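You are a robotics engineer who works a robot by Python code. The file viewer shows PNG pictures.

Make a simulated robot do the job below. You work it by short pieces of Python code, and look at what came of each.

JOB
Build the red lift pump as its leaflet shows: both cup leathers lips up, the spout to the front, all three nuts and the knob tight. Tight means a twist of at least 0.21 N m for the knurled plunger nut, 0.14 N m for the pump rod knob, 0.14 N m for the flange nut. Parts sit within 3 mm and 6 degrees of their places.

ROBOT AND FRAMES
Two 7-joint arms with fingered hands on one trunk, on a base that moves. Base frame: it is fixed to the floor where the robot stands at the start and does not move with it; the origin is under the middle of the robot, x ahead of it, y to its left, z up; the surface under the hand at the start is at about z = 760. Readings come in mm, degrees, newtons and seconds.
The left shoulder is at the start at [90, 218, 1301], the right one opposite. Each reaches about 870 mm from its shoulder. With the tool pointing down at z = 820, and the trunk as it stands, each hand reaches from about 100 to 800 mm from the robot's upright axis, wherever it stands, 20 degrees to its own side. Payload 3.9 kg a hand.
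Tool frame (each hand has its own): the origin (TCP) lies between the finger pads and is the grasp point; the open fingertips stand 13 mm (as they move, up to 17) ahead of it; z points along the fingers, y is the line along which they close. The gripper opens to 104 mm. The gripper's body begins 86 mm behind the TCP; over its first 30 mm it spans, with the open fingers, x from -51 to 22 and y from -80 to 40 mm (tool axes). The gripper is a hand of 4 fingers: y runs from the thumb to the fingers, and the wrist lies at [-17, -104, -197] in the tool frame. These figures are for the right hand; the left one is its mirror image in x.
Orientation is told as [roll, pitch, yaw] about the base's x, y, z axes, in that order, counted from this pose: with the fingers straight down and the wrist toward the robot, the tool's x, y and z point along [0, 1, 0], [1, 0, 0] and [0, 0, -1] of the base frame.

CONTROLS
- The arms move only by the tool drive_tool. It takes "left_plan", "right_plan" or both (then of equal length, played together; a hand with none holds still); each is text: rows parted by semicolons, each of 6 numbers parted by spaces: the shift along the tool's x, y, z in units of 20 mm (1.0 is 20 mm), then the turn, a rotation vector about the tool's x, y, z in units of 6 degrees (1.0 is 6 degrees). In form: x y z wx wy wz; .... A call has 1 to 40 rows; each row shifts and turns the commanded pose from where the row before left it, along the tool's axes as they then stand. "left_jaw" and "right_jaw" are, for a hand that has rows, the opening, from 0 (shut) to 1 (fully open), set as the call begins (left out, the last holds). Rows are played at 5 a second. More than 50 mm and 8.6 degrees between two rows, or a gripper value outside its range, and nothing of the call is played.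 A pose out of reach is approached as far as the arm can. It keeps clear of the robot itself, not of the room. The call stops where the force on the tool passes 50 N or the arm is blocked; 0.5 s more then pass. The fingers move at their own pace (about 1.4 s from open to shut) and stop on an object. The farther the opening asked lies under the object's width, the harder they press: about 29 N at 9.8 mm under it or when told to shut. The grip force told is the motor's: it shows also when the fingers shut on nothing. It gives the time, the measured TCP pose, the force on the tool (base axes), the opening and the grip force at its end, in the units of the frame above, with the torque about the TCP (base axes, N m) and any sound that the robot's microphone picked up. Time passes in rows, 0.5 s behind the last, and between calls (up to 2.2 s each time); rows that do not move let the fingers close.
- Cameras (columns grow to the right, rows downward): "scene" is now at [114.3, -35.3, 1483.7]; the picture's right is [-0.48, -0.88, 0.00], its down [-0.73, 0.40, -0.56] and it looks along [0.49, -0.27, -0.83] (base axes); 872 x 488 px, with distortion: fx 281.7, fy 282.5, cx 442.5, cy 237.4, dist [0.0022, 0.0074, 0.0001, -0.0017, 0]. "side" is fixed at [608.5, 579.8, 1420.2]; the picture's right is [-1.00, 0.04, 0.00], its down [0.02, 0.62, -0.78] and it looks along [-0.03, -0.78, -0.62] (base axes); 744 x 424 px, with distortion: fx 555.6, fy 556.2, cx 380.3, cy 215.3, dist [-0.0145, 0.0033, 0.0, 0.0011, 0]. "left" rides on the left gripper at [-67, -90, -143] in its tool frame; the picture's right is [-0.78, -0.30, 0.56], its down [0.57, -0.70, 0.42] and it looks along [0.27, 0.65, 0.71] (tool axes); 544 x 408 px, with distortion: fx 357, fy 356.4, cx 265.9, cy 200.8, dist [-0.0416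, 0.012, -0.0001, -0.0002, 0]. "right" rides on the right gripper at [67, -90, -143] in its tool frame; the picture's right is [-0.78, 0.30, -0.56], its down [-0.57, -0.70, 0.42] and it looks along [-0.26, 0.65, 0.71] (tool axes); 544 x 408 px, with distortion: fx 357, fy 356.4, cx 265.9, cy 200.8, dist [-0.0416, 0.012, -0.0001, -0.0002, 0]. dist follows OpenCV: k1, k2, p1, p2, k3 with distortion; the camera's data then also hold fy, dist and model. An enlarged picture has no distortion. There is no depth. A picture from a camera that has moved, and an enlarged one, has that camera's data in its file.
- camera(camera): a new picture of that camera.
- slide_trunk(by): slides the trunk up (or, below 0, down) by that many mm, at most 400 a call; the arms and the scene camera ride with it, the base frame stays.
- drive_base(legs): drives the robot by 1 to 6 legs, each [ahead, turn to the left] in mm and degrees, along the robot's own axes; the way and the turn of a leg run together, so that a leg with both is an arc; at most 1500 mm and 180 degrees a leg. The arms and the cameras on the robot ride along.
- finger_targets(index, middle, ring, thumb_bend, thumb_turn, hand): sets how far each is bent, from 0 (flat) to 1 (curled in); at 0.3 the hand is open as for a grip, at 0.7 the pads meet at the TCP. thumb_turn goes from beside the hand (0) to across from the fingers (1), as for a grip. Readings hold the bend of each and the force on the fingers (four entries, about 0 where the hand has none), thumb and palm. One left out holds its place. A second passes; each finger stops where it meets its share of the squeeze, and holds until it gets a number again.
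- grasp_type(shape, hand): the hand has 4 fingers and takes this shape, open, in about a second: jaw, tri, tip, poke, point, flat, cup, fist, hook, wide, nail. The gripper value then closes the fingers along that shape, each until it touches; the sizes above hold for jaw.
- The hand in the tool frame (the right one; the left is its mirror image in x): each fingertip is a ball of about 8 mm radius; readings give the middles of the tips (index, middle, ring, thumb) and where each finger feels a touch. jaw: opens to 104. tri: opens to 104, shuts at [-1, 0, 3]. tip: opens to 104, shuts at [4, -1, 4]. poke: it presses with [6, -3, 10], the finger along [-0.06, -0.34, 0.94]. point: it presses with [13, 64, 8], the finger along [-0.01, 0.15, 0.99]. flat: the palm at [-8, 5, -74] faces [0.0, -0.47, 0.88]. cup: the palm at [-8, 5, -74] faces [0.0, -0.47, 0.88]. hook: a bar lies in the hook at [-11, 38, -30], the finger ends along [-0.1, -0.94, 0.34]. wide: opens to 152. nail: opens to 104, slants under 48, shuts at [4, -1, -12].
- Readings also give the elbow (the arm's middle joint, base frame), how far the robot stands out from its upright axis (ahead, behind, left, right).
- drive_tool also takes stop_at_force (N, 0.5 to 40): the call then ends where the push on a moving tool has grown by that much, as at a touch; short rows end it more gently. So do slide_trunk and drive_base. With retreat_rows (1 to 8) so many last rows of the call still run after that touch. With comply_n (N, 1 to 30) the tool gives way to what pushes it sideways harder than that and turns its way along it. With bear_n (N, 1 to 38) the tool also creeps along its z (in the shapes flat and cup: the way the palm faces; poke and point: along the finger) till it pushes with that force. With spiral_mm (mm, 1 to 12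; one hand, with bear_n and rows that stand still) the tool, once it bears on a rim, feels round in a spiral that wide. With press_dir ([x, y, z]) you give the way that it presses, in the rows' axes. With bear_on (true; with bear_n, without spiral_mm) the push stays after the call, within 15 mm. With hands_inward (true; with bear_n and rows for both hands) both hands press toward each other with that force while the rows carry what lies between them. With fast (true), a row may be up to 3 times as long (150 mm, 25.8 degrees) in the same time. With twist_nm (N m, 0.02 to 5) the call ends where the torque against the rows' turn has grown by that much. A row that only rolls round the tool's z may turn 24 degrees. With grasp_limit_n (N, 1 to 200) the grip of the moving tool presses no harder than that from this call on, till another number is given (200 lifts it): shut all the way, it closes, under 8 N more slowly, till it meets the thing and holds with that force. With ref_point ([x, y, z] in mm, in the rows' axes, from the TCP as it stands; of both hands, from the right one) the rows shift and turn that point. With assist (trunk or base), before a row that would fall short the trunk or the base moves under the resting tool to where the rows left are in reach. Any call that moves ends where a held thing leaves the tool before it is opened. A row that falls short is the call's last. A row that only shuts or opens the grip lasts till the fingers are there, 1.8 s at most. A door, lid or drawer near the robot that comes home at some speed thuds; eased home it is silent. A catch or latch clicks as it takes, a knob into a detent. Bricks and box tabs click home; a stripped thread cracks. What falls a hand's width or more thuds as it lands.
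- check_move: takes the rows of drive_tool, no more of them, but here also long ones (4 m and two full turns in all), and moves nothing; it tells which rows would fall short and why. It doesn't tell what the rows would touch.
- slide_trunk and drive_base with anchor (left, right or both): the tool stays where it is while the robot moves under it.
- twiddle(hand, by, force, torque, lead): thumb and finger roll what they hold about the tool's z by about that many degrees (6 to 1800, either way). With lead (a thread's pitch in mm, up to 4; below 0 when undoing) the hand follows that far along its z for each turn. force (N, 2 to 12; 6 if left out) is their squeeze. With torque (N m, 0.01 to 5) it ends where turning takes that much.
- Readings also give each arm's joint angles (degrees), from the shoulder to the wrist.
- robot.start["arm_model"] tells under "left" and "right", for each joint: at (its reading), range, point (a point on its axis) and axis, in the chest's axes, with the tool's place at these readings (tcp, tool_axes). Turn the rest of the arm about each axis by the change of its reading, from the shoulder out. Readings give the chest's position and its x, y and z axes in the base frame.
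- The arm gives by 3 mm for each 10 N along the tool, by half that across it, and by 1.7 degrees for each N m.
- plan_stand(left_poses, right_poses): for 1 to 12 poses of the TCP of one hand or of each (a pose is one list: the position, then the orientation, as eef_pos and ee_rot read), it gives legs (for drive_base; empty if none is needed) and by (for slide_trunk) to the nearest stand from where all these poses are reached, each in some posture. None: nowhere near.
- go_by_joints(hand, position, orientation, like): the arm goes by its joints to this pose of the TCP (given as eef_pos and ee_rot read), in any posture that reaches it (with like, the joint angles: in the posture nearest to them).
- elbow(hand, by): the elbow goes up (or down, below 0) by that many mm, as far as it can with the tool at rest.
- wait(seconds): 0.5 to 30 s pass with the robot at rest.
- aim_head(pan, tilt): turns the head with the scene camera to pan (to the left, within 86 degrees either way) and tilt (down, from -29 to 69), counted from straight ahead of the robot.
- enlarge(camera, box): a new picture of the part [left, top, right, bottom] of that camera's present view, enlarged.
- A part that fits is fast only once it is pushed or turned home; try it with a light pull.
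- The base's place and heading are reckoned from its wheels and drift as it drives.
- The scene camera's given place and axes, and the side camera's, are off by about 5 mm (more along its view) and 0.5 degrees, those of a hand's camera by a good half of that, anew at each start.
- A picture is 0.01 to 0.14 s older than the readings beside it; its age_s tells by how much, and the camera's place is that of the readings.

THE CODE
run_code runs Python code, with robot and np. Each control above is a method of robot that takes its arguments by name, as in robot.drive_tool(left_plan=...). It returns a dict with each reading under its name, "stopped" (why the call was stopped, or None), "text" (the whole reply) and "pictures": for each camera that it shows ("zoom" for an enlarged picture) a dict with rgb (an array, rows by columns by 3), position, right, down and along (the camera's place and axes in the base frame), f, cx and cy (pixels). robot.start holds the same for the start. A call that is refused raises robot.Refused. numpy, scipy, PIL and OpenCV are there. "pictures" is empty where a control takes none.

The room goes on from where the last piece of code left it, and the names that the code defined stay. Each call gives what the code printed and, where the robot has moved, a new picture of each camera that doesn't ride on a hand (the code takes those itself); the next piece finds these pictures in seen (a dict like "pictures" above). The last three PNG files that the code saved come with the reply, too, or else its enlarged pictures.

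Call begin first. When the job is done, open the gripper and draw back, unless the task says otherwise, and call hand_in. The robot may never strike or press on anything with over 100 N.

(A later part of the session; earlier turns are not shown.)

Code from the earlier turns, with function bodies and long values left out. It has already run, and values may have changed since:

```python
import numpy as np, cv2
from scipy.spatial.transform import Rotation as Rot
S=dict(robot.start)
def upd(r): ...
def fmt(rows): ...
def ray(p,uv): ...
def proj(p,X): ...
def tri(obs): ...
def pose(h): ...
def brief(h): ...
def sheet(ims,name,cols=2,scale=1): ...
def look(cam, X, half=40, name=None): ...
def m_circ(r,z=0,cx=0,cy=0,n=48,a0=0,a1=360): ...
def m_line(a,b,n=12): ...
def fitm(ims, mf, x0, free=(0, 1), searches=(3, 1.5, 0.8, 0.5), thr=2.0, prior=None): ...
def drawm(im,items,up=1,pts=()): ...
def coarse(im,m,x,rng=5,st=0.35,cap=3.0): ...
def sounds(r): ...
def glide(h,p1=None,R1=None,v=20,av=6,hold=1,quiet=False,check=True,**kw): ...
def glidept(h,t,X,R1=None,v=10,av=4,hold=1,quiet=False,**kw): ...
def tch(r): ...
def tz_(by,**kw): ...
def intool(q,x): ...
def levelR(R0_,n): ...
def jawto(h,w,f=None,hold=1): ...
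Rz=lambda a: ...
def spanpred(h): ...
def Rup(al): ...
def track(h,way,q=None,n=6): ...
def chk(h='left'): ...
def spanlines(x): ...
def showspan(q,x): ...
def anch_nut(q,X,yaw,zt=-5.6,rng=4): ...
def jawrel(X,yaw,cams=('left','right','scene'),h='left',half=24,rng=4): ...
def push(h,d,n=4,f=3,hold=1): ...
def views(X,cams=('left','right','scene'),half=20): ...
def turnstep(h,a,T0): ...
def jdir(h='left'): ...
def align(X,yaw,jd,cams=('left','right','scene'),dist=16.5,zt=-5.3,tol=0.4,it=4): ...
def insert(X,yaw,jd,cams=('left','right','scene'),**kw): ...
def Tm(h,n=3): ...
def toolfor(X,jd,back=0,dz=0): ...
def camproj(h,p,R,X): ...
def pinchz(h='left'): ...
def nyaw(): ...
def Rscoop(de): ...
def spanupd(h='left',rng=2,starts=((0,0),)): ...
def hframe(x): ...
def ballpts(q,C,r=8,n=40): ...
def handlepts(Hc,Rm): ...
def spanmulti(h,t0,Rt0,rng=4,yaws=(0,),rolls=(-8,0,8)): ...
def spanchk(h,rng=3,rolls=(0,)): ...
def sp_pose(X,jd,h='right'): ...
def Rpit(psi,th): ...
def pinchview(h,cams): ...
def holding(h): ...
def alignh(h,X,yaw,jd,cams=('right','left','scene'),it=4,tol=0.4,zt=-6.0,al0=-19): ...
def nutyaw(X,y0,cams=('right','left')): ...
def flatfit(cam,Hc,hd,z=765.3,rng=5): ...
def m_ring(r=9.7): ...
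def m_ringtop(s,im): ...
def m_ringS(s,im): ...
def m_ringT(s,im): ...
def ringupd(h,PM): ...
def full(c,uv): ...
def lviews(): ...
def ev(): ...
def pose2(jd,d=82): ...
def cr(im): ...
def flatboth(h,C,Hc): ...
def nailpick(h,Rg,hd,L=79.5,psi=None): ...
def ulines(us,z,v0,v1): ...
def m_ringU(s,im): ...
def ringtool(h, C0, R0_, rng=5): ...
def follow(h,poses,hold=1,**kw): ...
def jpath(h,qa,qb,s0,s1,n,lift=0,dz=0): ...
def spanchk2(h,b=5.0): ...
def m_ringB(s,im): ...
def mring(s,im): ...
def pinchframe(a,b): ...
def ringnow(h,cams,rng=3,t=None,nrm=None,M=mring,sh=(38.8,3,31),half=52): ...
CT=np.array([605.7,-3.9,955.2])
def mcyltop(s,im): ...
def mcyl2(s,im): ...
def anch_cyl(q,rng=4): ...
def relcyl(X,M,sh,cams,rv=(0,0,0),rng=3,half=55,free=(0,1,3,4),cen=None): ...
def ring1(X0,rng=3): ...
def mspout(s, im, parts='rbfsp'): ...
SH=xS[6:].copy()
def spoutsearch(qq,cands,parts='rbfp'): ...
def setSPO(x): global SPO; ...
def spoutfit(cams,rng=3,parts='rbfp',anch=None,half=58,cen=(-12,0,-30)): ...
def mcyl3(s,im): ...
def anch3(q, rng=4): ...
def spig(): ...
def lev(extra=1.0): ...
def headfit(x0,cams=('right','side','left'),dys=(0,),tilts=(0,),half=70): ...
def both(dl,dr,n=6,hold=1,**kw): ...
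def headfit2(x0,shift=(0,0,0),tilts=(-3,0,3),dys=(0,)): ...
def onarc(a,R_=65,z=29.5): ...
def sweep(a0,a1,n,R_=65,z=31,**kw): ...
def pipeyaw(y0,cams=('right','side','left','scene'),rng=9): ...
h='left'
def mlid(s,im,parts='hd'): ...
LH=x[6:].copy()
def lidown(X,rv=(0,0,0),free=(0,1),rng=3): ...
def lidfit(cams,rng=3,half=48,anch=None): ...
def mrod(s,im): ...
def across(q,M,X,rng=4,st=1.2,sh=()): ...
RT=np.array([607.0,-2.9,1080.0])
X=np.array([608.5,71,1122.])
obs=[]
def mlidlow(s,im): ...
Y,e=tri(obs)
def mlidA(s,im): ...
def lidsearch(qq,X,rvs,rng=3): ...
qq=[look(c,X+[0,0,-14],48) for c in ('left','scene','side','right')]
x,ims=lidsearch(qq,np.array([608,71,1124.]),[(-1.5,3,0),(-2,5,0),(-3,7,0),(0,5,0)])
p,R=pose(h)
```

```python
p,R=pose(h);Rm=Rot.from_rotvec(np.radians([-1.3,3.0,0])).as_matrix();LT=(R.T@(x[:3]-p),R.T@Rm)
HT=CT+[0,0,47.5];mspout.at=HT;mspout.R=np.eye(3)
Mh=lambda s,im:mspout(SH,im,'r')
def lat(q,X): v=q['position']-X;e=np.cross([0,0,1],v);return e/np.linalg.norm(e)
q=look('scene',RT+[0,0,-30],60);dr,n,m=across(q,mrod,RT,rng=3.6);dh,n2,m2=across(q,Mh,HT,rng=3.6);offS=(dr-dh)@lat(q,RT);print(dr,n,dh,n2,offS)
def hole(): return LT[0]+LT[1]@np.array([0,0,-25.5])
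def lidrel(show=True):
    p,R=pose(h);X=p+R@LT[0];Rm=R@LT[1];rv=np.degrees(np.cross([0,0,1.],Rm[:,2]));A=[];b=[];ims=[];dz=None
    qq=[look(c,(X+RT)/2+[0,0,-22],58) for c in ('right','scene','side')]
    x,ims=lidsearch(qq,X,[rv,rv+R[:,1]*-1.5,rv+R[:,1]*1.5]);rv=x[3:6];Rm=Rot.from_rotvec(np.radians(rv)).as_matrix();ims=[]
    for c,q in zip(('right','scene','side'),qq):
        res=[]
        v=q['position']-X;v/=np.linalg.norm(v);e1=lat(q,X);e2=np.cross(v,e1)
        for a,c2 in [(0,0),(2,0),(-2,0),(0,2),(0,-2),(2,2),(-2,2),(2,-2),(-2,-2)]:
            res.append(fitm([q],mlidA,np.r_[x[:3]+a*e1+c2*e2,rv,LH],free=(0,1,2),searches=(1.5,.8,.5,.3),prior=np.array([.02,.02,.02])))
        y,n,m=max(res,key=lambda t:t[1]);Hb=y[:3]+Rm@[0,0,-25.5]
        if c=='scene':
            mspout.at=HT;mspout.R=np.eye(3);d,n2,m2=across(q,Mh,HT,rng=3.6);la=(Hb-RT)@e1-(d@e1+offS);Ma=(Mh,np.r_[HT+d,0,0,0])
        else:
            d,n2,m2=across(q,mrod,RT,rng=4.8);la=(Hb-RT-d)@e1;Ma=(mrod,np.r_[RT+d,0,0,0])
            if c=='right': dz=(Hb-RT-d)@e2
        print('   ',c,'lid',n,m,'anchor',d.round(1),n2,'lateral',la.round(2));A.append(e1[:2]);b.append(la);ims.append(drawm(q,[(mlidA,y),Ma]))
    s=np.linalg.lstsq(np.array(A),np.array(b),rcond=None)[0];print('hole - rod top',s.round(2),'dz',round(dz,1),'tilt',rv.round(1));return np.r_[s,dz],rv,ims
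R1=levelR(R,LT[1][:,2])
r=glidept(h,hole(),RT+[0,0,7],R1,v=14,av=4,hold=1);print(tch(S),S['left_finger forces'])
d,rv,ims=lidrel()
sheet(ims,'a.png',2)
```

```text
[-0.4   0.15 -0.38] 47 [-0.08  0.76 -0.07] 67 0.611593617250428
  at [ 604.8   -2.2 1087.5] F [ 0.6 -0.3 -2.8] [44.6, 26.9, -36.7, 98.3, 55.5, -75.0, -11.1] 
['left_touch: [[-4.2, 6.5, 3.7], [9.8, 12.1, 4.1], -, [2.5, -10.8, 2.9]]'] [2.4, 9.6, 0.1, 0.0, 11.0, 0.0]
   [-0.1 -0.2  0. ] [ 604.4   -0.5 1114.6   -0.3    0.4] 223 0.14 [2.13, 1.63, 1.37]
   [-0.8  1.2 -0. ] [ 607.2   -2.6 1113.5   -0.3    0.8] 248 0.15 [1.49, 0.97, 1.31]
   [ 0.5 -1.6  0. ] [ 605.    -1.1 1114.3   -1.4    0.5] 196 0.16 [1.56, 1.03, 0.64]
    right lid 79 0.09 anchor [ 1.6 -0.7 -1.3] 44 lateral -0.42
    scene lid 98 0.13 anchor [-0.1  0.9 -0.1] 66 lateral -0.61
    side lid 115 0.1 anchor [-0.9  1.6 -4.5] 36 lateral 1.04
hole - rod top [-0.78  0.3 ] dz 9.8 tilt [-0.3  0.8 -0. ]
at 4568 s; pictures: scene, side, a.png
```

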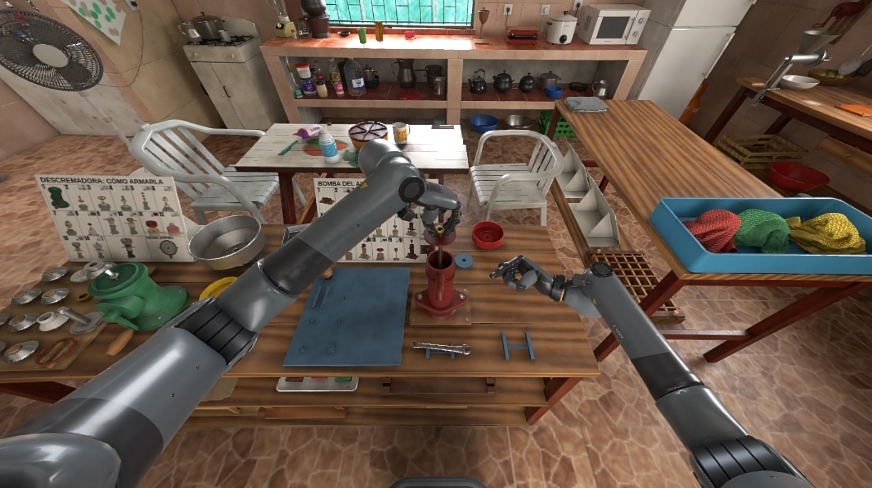

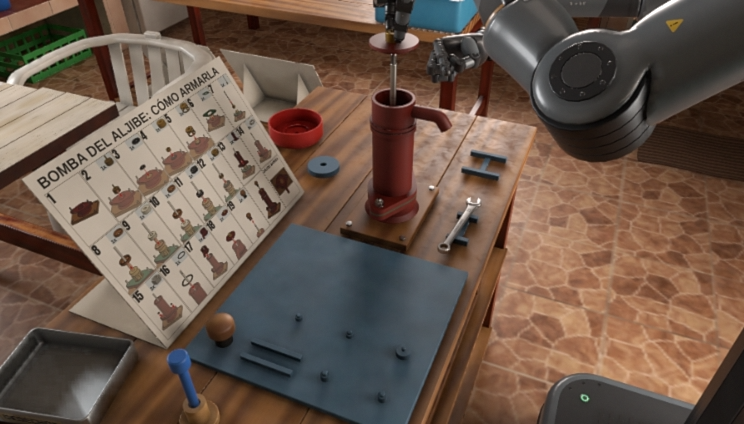

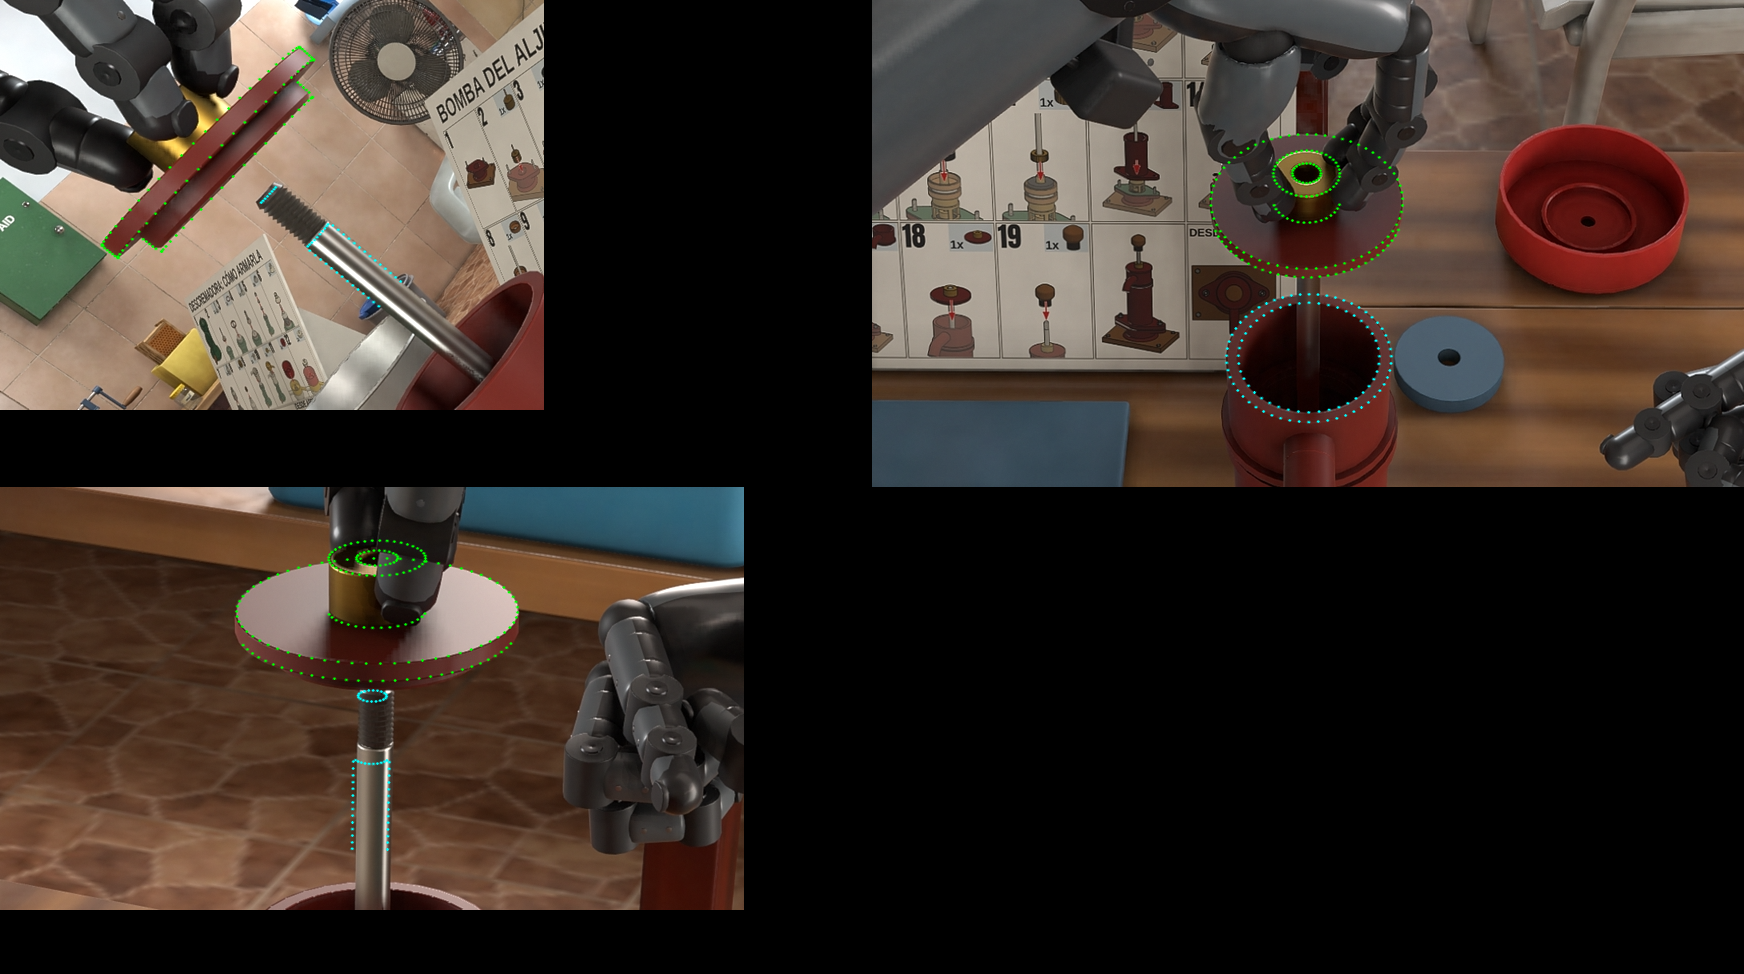

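```python
import inspect
h='left'
p,R=pose(h)
rows=[np.r_[R.T@np.array([0.5,-0.4,-4.])/20,0,0,0]]+[np.r_[R.T@np.array([0,0,-3.])/20,0,0,0]]*7
r=upd(robot.drive_tool(left_plan=fmt(rows),stop_at_force=2.5));sounds(r);brief(h)
p,R=pose(h);X=p+R@LT[0]
ims=[look(c,X+[0,0,-15],70)['rgb'] for c in ('right','scene','side','left')]
sheet(ims,'a.png',2)
print(X.round(1))
```

```text
left p [ 602.4   -6.1 1105. ] rpy [  3.2  -0.5 -64.7] F [-0.7 -1.2  0.2] T [-0.01 -0.01 -0.02] w 9.2 gf 11.3 ff [0.0, 0.0, 0.1, 0.1, 0.1, 0.1] stop: stopped in row 6 (left hand): the force on the tool changed by as much as was asked; the commanded pose now lies on the row's line, as far along as the tool got
[ 607.2   -4.6 1101.3]
at 4570 s; pictures: scene, side, a.png
```

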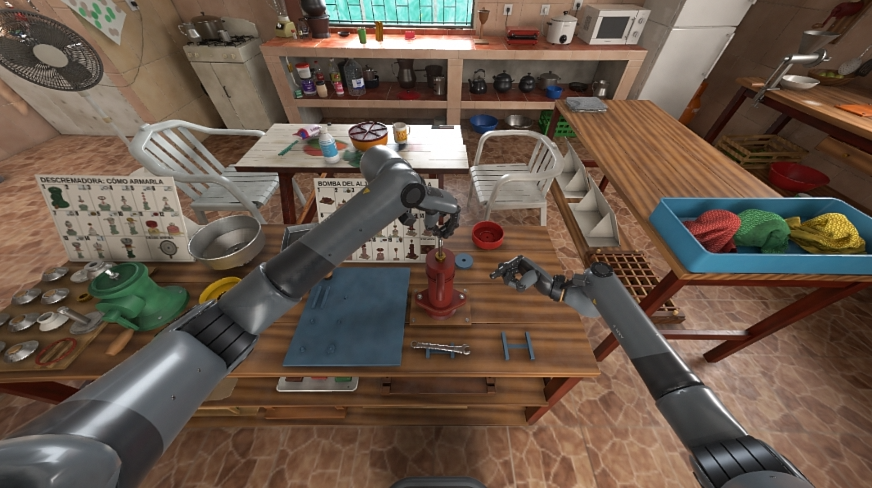

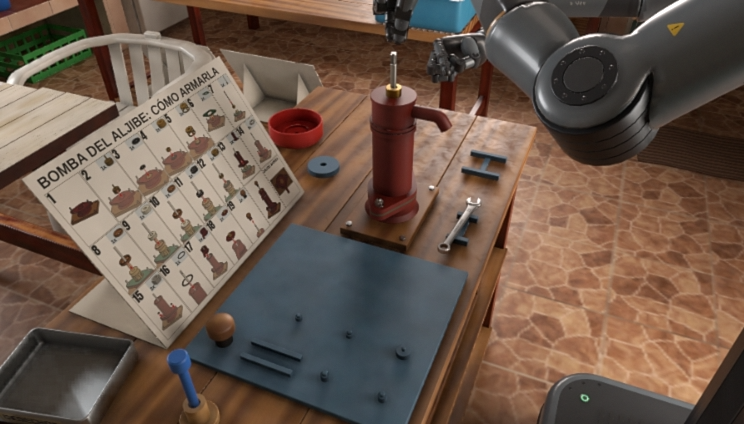

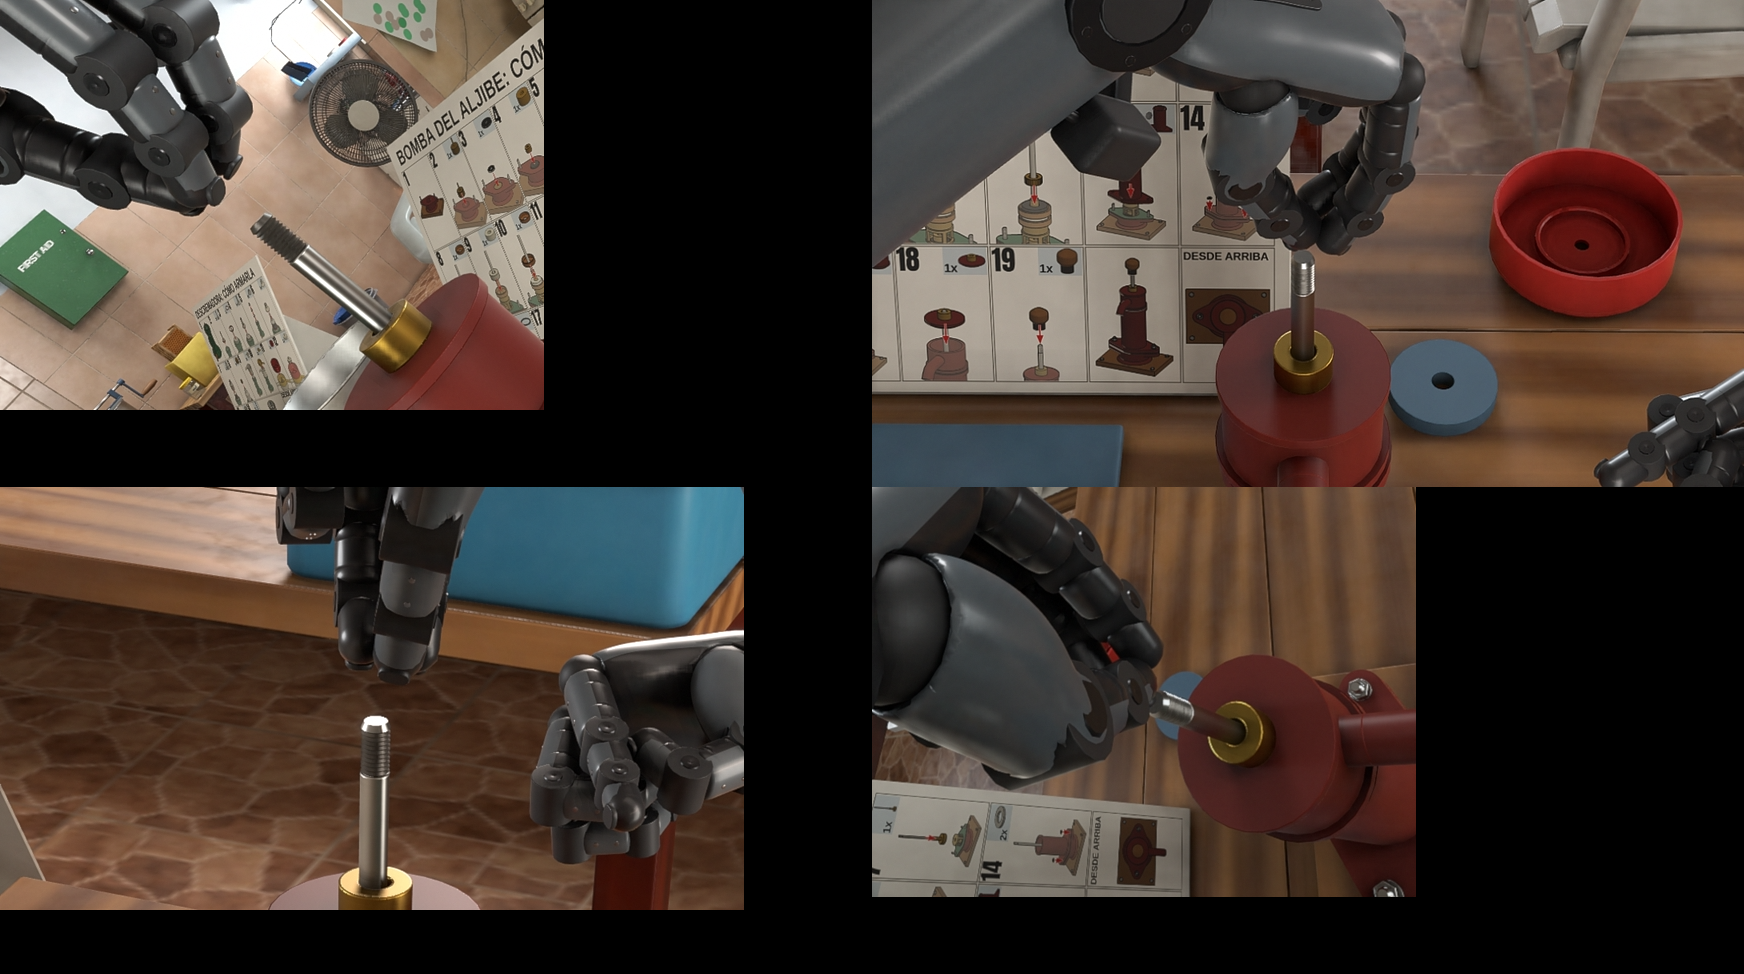

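```python
print(r['text'][:900])
ims=[look(c,HT+[0,0,0],55)['rgb'] for c in ('right','scene','side','left')]
sheet(ims,'a.png',2)
```

```text
clock: 4569.9
left_eef_pos: [547.8, -250.6, 1105.0]
left_ee_rot: [3.2, -0.5, -88.7]
left_contact_force: [-1.1, -0.8, 0.2]
left_torque: [-0.01, -0.01, -0.02]
left_gripper_width: 9.2
left_finger_force: 11.3
left_shape: tri
left_bend: [0.71, 0.71, 1.0, 0.66, 1.0]
left_finger forces: [0.0, 0.0, 0.1, 0.1, 0.1, 0.1]
left_fingertips: [[-7.1, 6.7, 2.7], [11.0, 7.1, 0.8], [29.9, -4.9, -64.2], [-1.0, -3.3, -1.0]]
left_joint angles: [43.8, 26.6, -37.3, 97.5, 54.9, -73.7, -11.7]
left_elbow: [397.9, 156.1, 1198.8]
right_eef_pos: [451.2, -353.0, 996.2]
right_ee_rot: [79.7, -0.2, -14.0]
right_contact_force: [-0.1, -0.1, -0.4]
right_torque: [-0.03, 0.01, -0.04]
right_gripper_width: 0.0
right_finger_force: 0.1
right_shape: poke
right_bend: [0.71, 0.93, 0.95, 1.0, 1.0]
right_finger forces: [0.1, 0.1, 0.0, 0.0, 0.1, 0.1]
right_fingertips: [[7.9, -0.2, 2.6], [-11.2, -2.3, -44.5], [-30.2, -6.6, -53.6], [6.0,
at 4570 s; pictures: a.png
```

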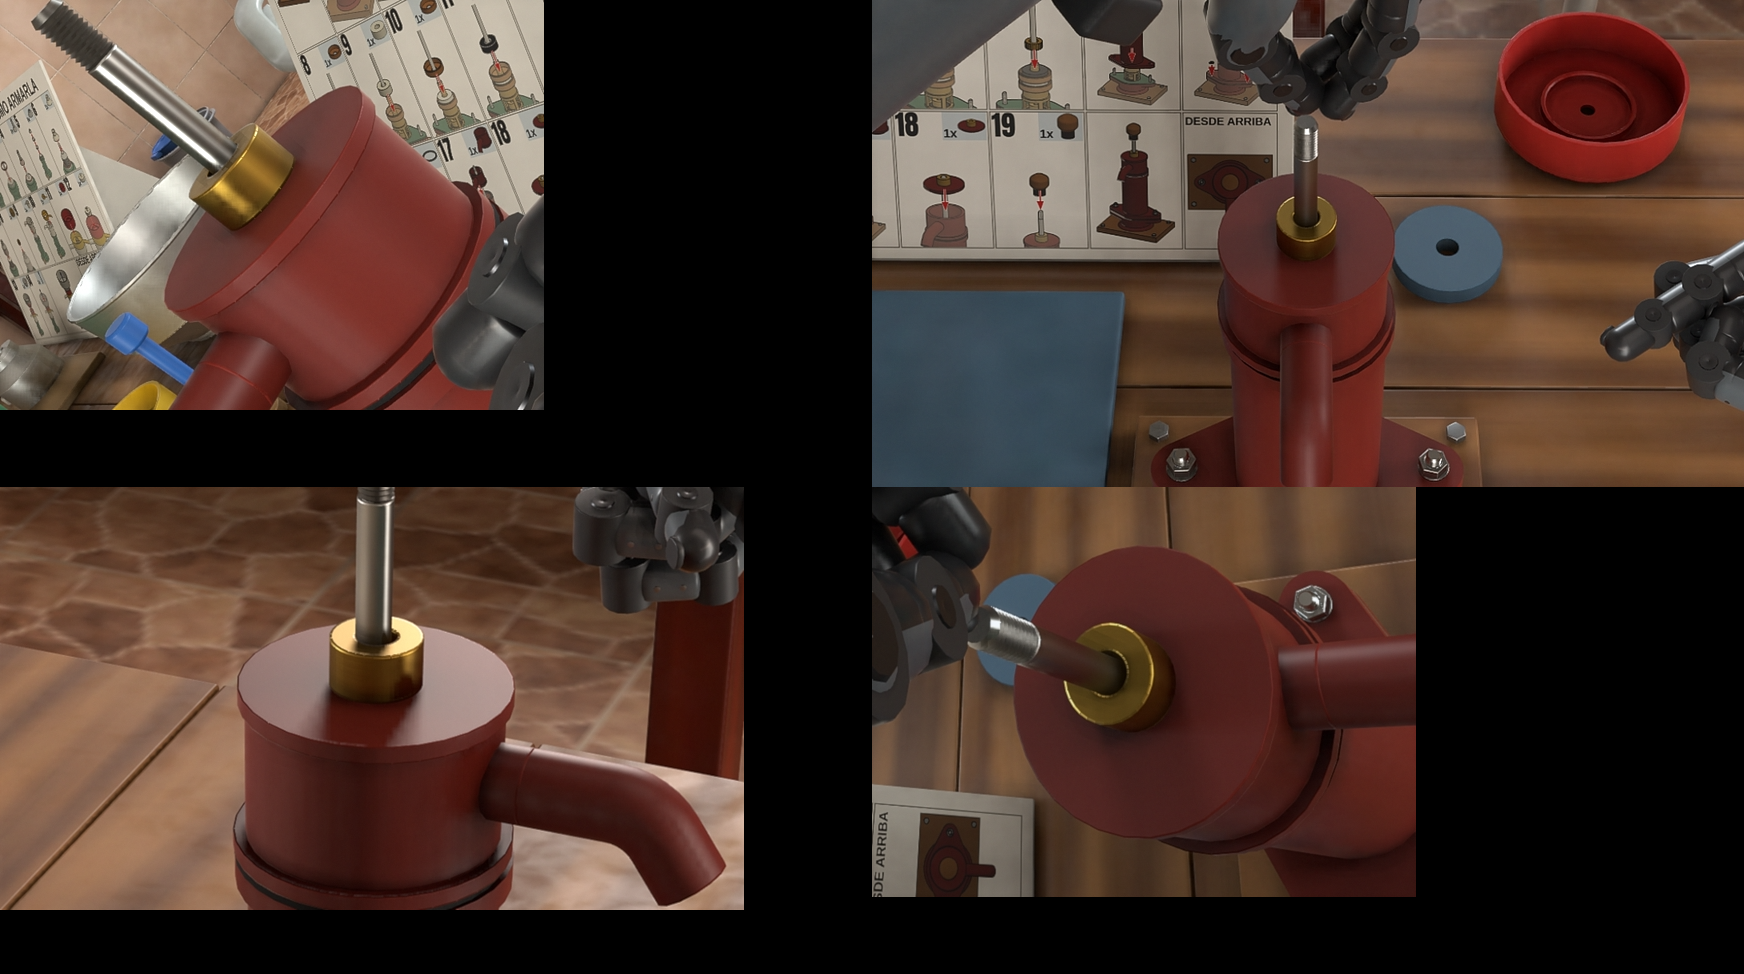

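```python
print(r['text'][900:])
print(LH)
X=HT+[0,0,18.8];mlid.at=X;mlid.R=np.eye(3);ims=[]
for c in ('right','side','left','scene'):
    q=look(c,HT+[0,0,-18],58)
    mspout.at=HT;mspout.R=np.eye(3);M=lambda s,im:mspout(s,im,'bf')
    x,n,m=fitm([q],mlid,coarse(q,mlid,np.r_[X,0,0,0,LH],5,st=0.25),free=(0,1,2,3,4),searches=(1.2,.8,.5,.3),prior=np.array([.02,.02,.02,.02,.02]))
    x2,n2,m2=fitm([q],M,coarse(q,M,np.r_[x[:3]-[0,0,18.8],0,0,0,SH],3,st=0.25),free=(0,1,2),searches=(1.2,.8,.5,.3),prior=np.array([.02,.02,.02]))
    d=x[:3]-x2[:3]-[0,0,18.8];v=q['position']-X;v/=np.linalg.norm(v);d-=v*(d@v)
    print(c,'lid',x[:5].round(1),n,m,'head',x2[:3].round(1),n2,m2,'lid off its seat (across view)',d.round(1))
    ims.append(drawm(q,[(mlid,x),(M,x2)]))
sheet(ims,'a.png',2)
sheet([look(c,CT+[0,0,0],42)['rgb'] for c in ('right','side','left','scene')],'b.png',2)
```

```text
-2.3, -40.5]]
right_joint angles: [10.8, 32.6, -12.1, 79.0, 118.3, -55.0, -7.5]
right_elbow: [-9.9, -399.0, 1130.8]
left joints allow a turn about the tool's z of: [90.0, -120.0]
trunk travel left (down, up): [-822.0, 118.0]
robot x, y, heading: [0.1, 2.1, -24.0]
stands out: [655.0, 242.0, 382.0, 442.0]
chest position: [-0.0, -0.6, 1369.8]
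chest axes: [[0.9145, -0.4046, -0.0003], [0.4046, 0.9145, 0.0001], [0.0003, -0.0002, 1.0]]
head pan, tilt: [-0.1, 46.1]
stops so far: 4, the hardest at 91 N
stopped in row 6 (left hand): the force on the tool changed by as much as was asked; the commanded pose now lies on the row's line, as far along as the tool got
[ 13.38   5.56 -14.01  38.22 -18.63]
right lid [ 607.5   -5.3 1022.    -0.2    0.2] 132 0.08 head [ 608.    -3.  1001.9] 67 0.09 lid off its seat (across view) [ 0.5 -0.   0.8]
side lid [ 606.3   -7.4 1019.5   -0.2    0.1] 120 0.09 head [607.3  -9.7 998.5] 73 0.09 lid off its seat (across view) [ 0.  -0.4  0.8]
left lid [ 604.5   -3.2 1023.5   -0.1   -0.1] 120 0.08 head [ 605.    -3.7 1004.3] 45 0.14 lid off its seat (across view) [-0.2  0.3 -0.2]
scene lid [ 602.6   -3.4 1025.5    0.6    0.2] 84 0.17 head [ 598.2   -3.8 1010.4] 33 0.12 lid off its seat (across view) [0.7 0.4 0.6]
at 4570 s; pictures: a.png, b.png
```

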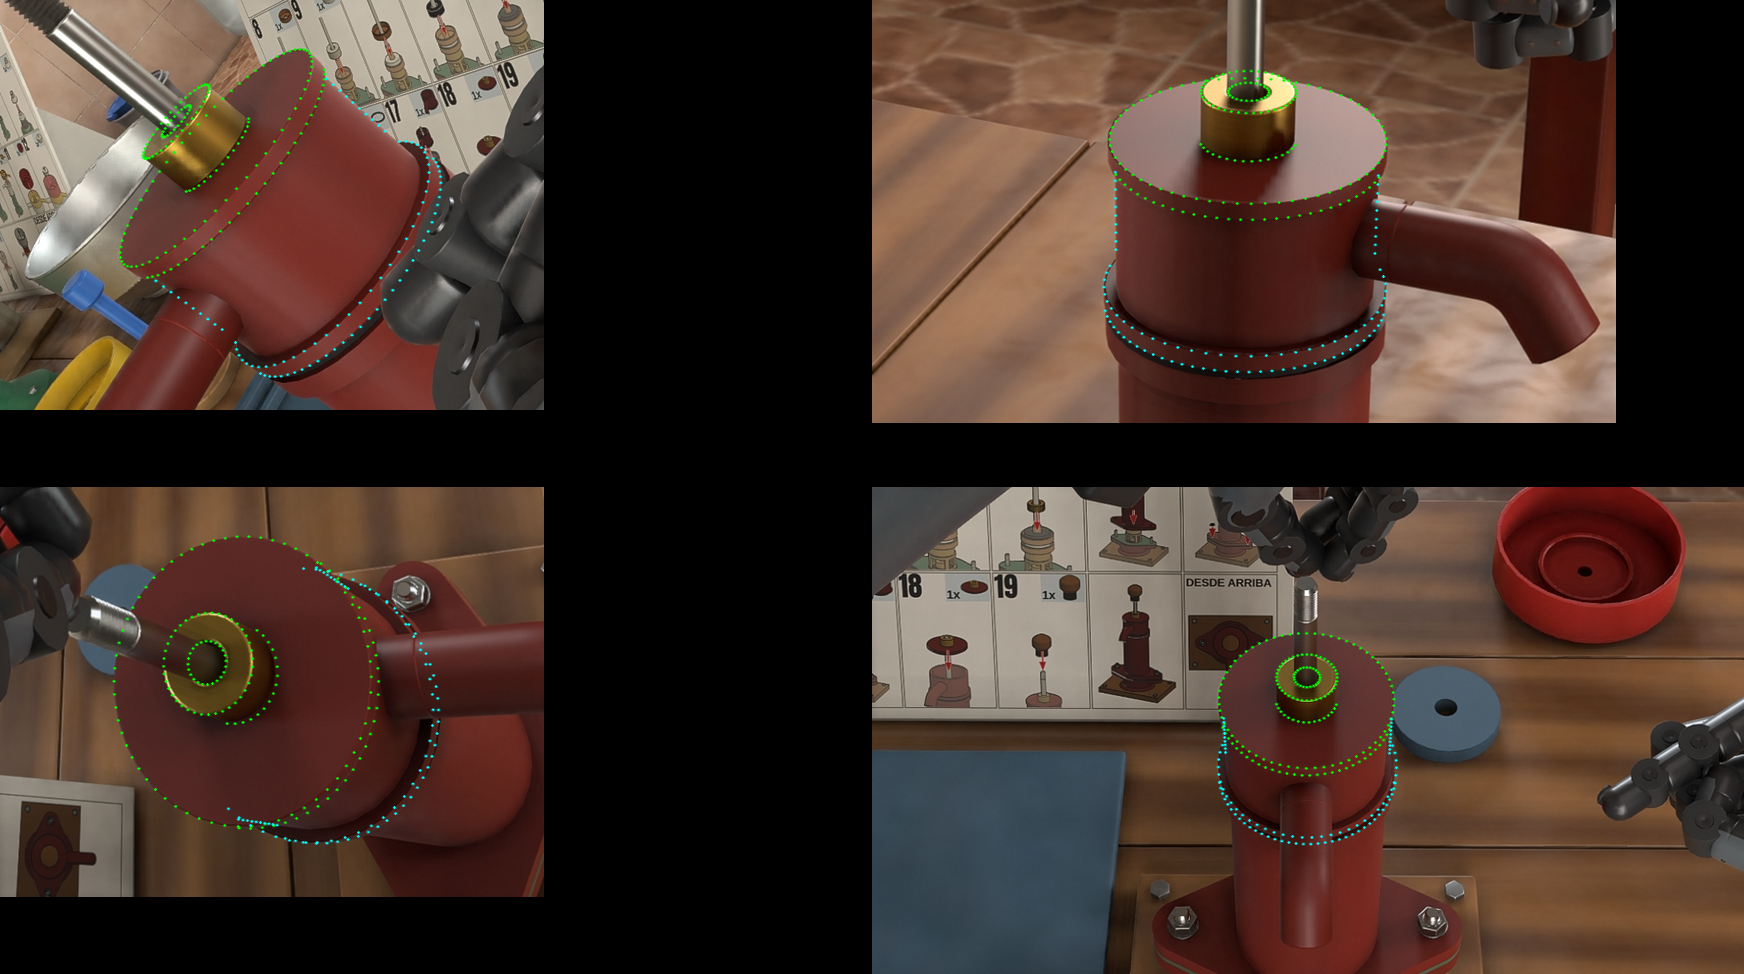

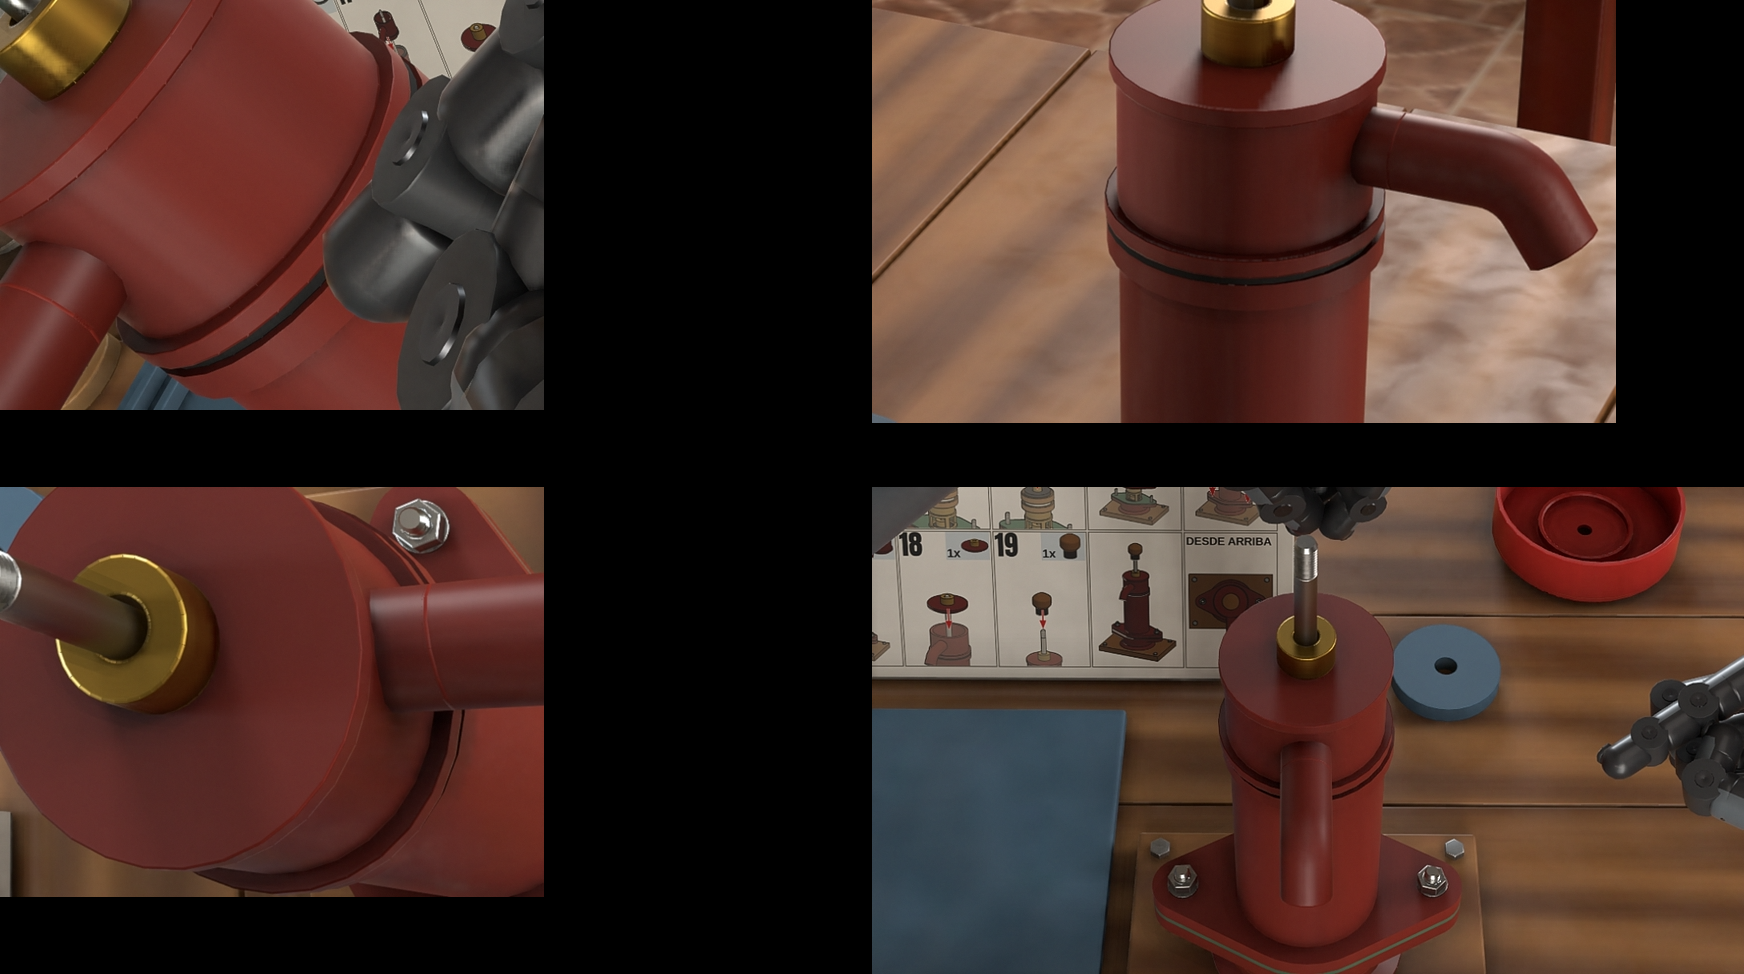

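```python
h='left'
p,R=pose(h)
glide(h,p+[0,15,30],v=15)
glide(h,[620,260,1060],[0,0,-20],v=30,av=6)
tz_(-110,anchor='both');brief('left');brief('right');print(S['chest position'])
jawto('left',0.7,5,hold=2)
K=np.array([720,385,800.])
sheet([look(c,K,50)['rgb'] for c in ('left','side','scene')],'a.png',2)
```

```text
left p [ 602.1   10.2 1134.8] rpy [  3.3  -0.5 -64.6] F [-0.1  0.1 -0.5] T [-0.    0.01  0.02] w 4.6 gf 0.1 ff [0.0, 0.0, 0.1, 0.0, 0.0, 0.0] stop: None
left p [ 621.2  257.2 1059.1] rpy [  0.2   0.  -20.4] F [-0.3  0.5  0.3] T [-0.    0.01  0.02] w 4.6 gf 0.1 ff [0.0, 0.0, 0.0, 0.0, 0.0, 0.1] stop: None
left p [ 620.5  259.  1060.1] rpy [  0.3   0.  -20.4] F [ 0.3 -0.3 -0.4] T [0.01 0.04 0.04] w 4.6 gf 0.1 ff [0.1, 0.1, 0.0, 0.0, 0.0, 0.0] stop: None
right p [ 556.1 -139.2  996.2] rpy [79.7 -0.3 10. ] F [ 0.5  0.  -0.5] T [0.01 0.   0.01] w 0.0 gf 0.0 ff [0.1, 0.0, 0.0, 0.0, 0.1, 0.0] stop: None
[-0.1, 0.1, 1261.4]
at 4578 s; pictures: scene, side, a.png
```

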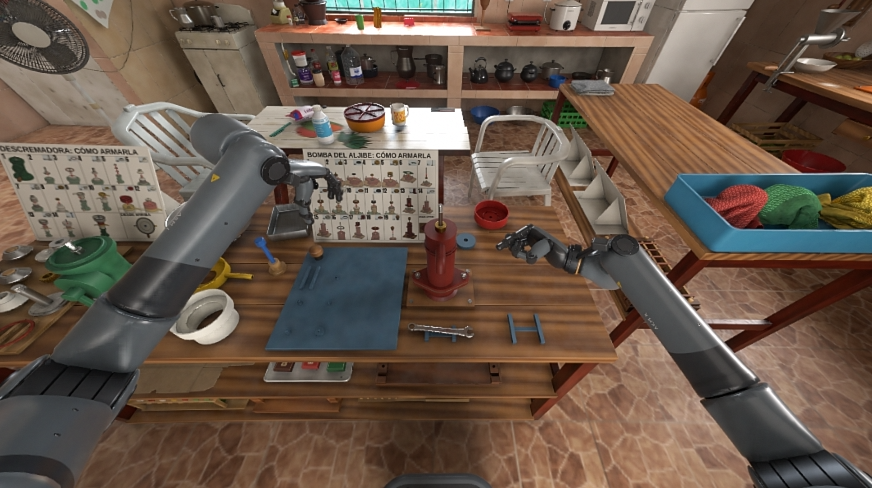

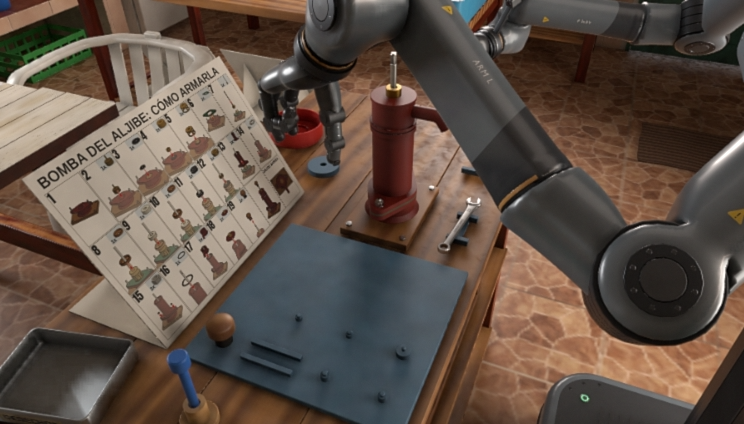

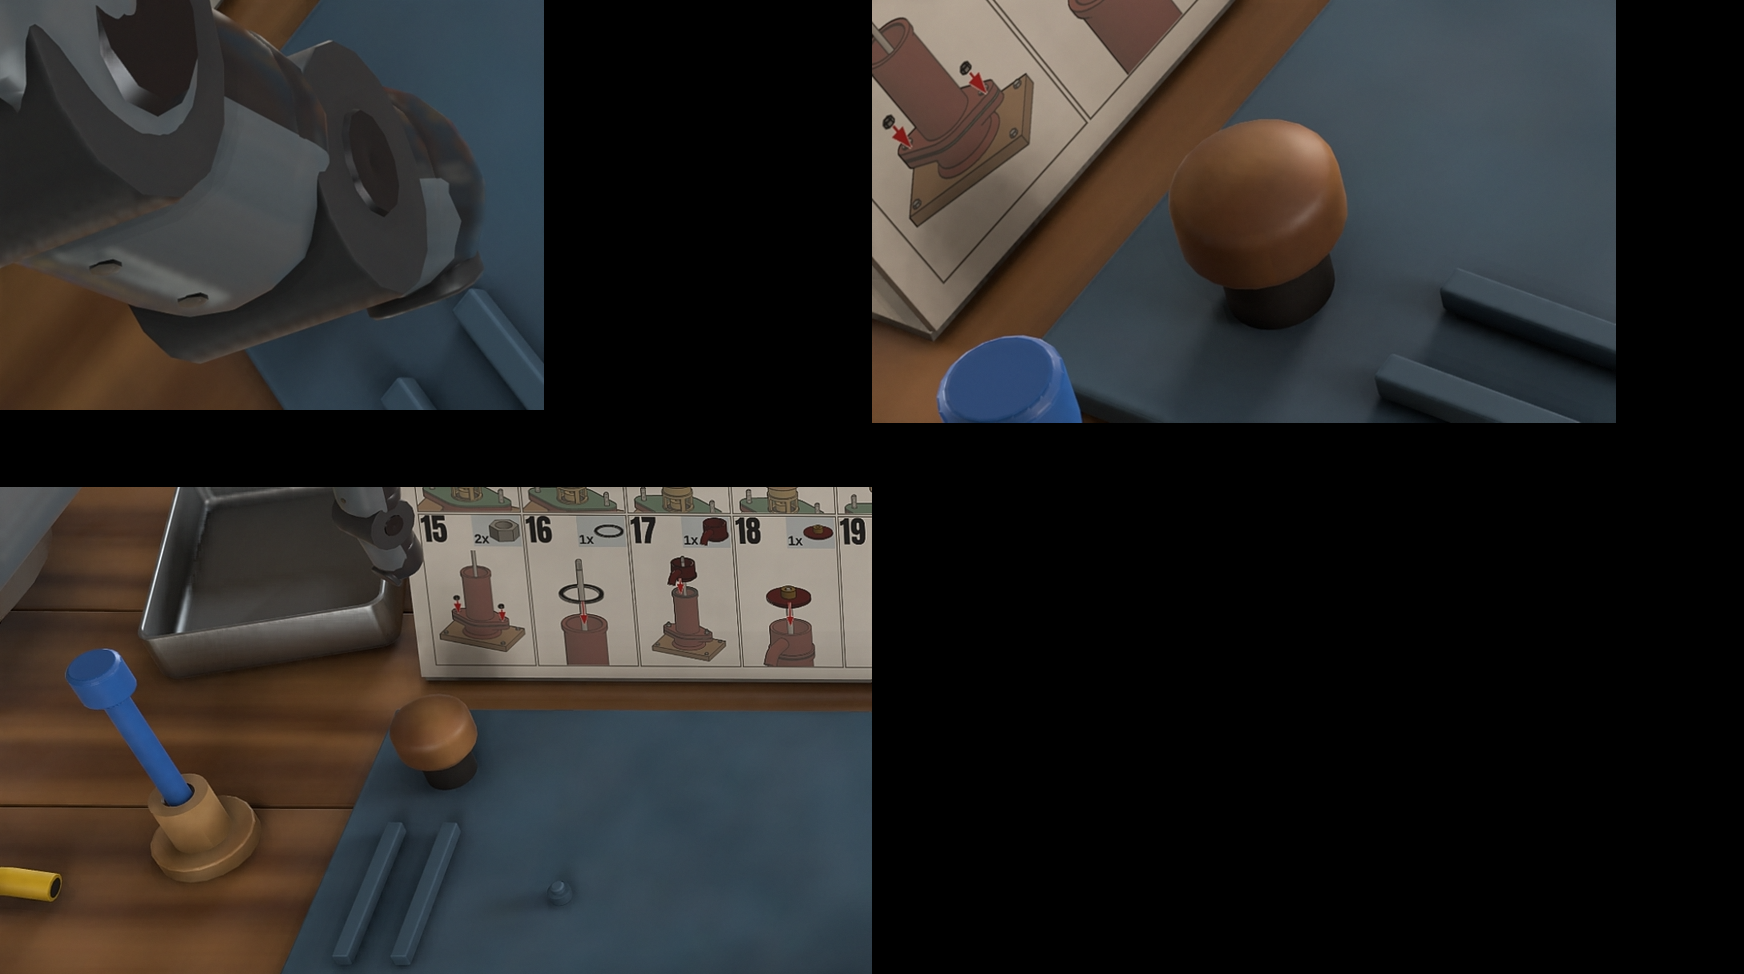

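```python
a=upd(robot.enlarge(camera='scene',box=[380,212,425,240]))
from PIL import Image
Image.fromarray(a['pictures']['zoom']['rgb']).save('b.png')
sheet([look(c,K+[0,0,-3],30)['rgb'] for c in ('side','scene')],'a.png',2)
```

```text
at 4578 s; pictures: b.png, a.png
```

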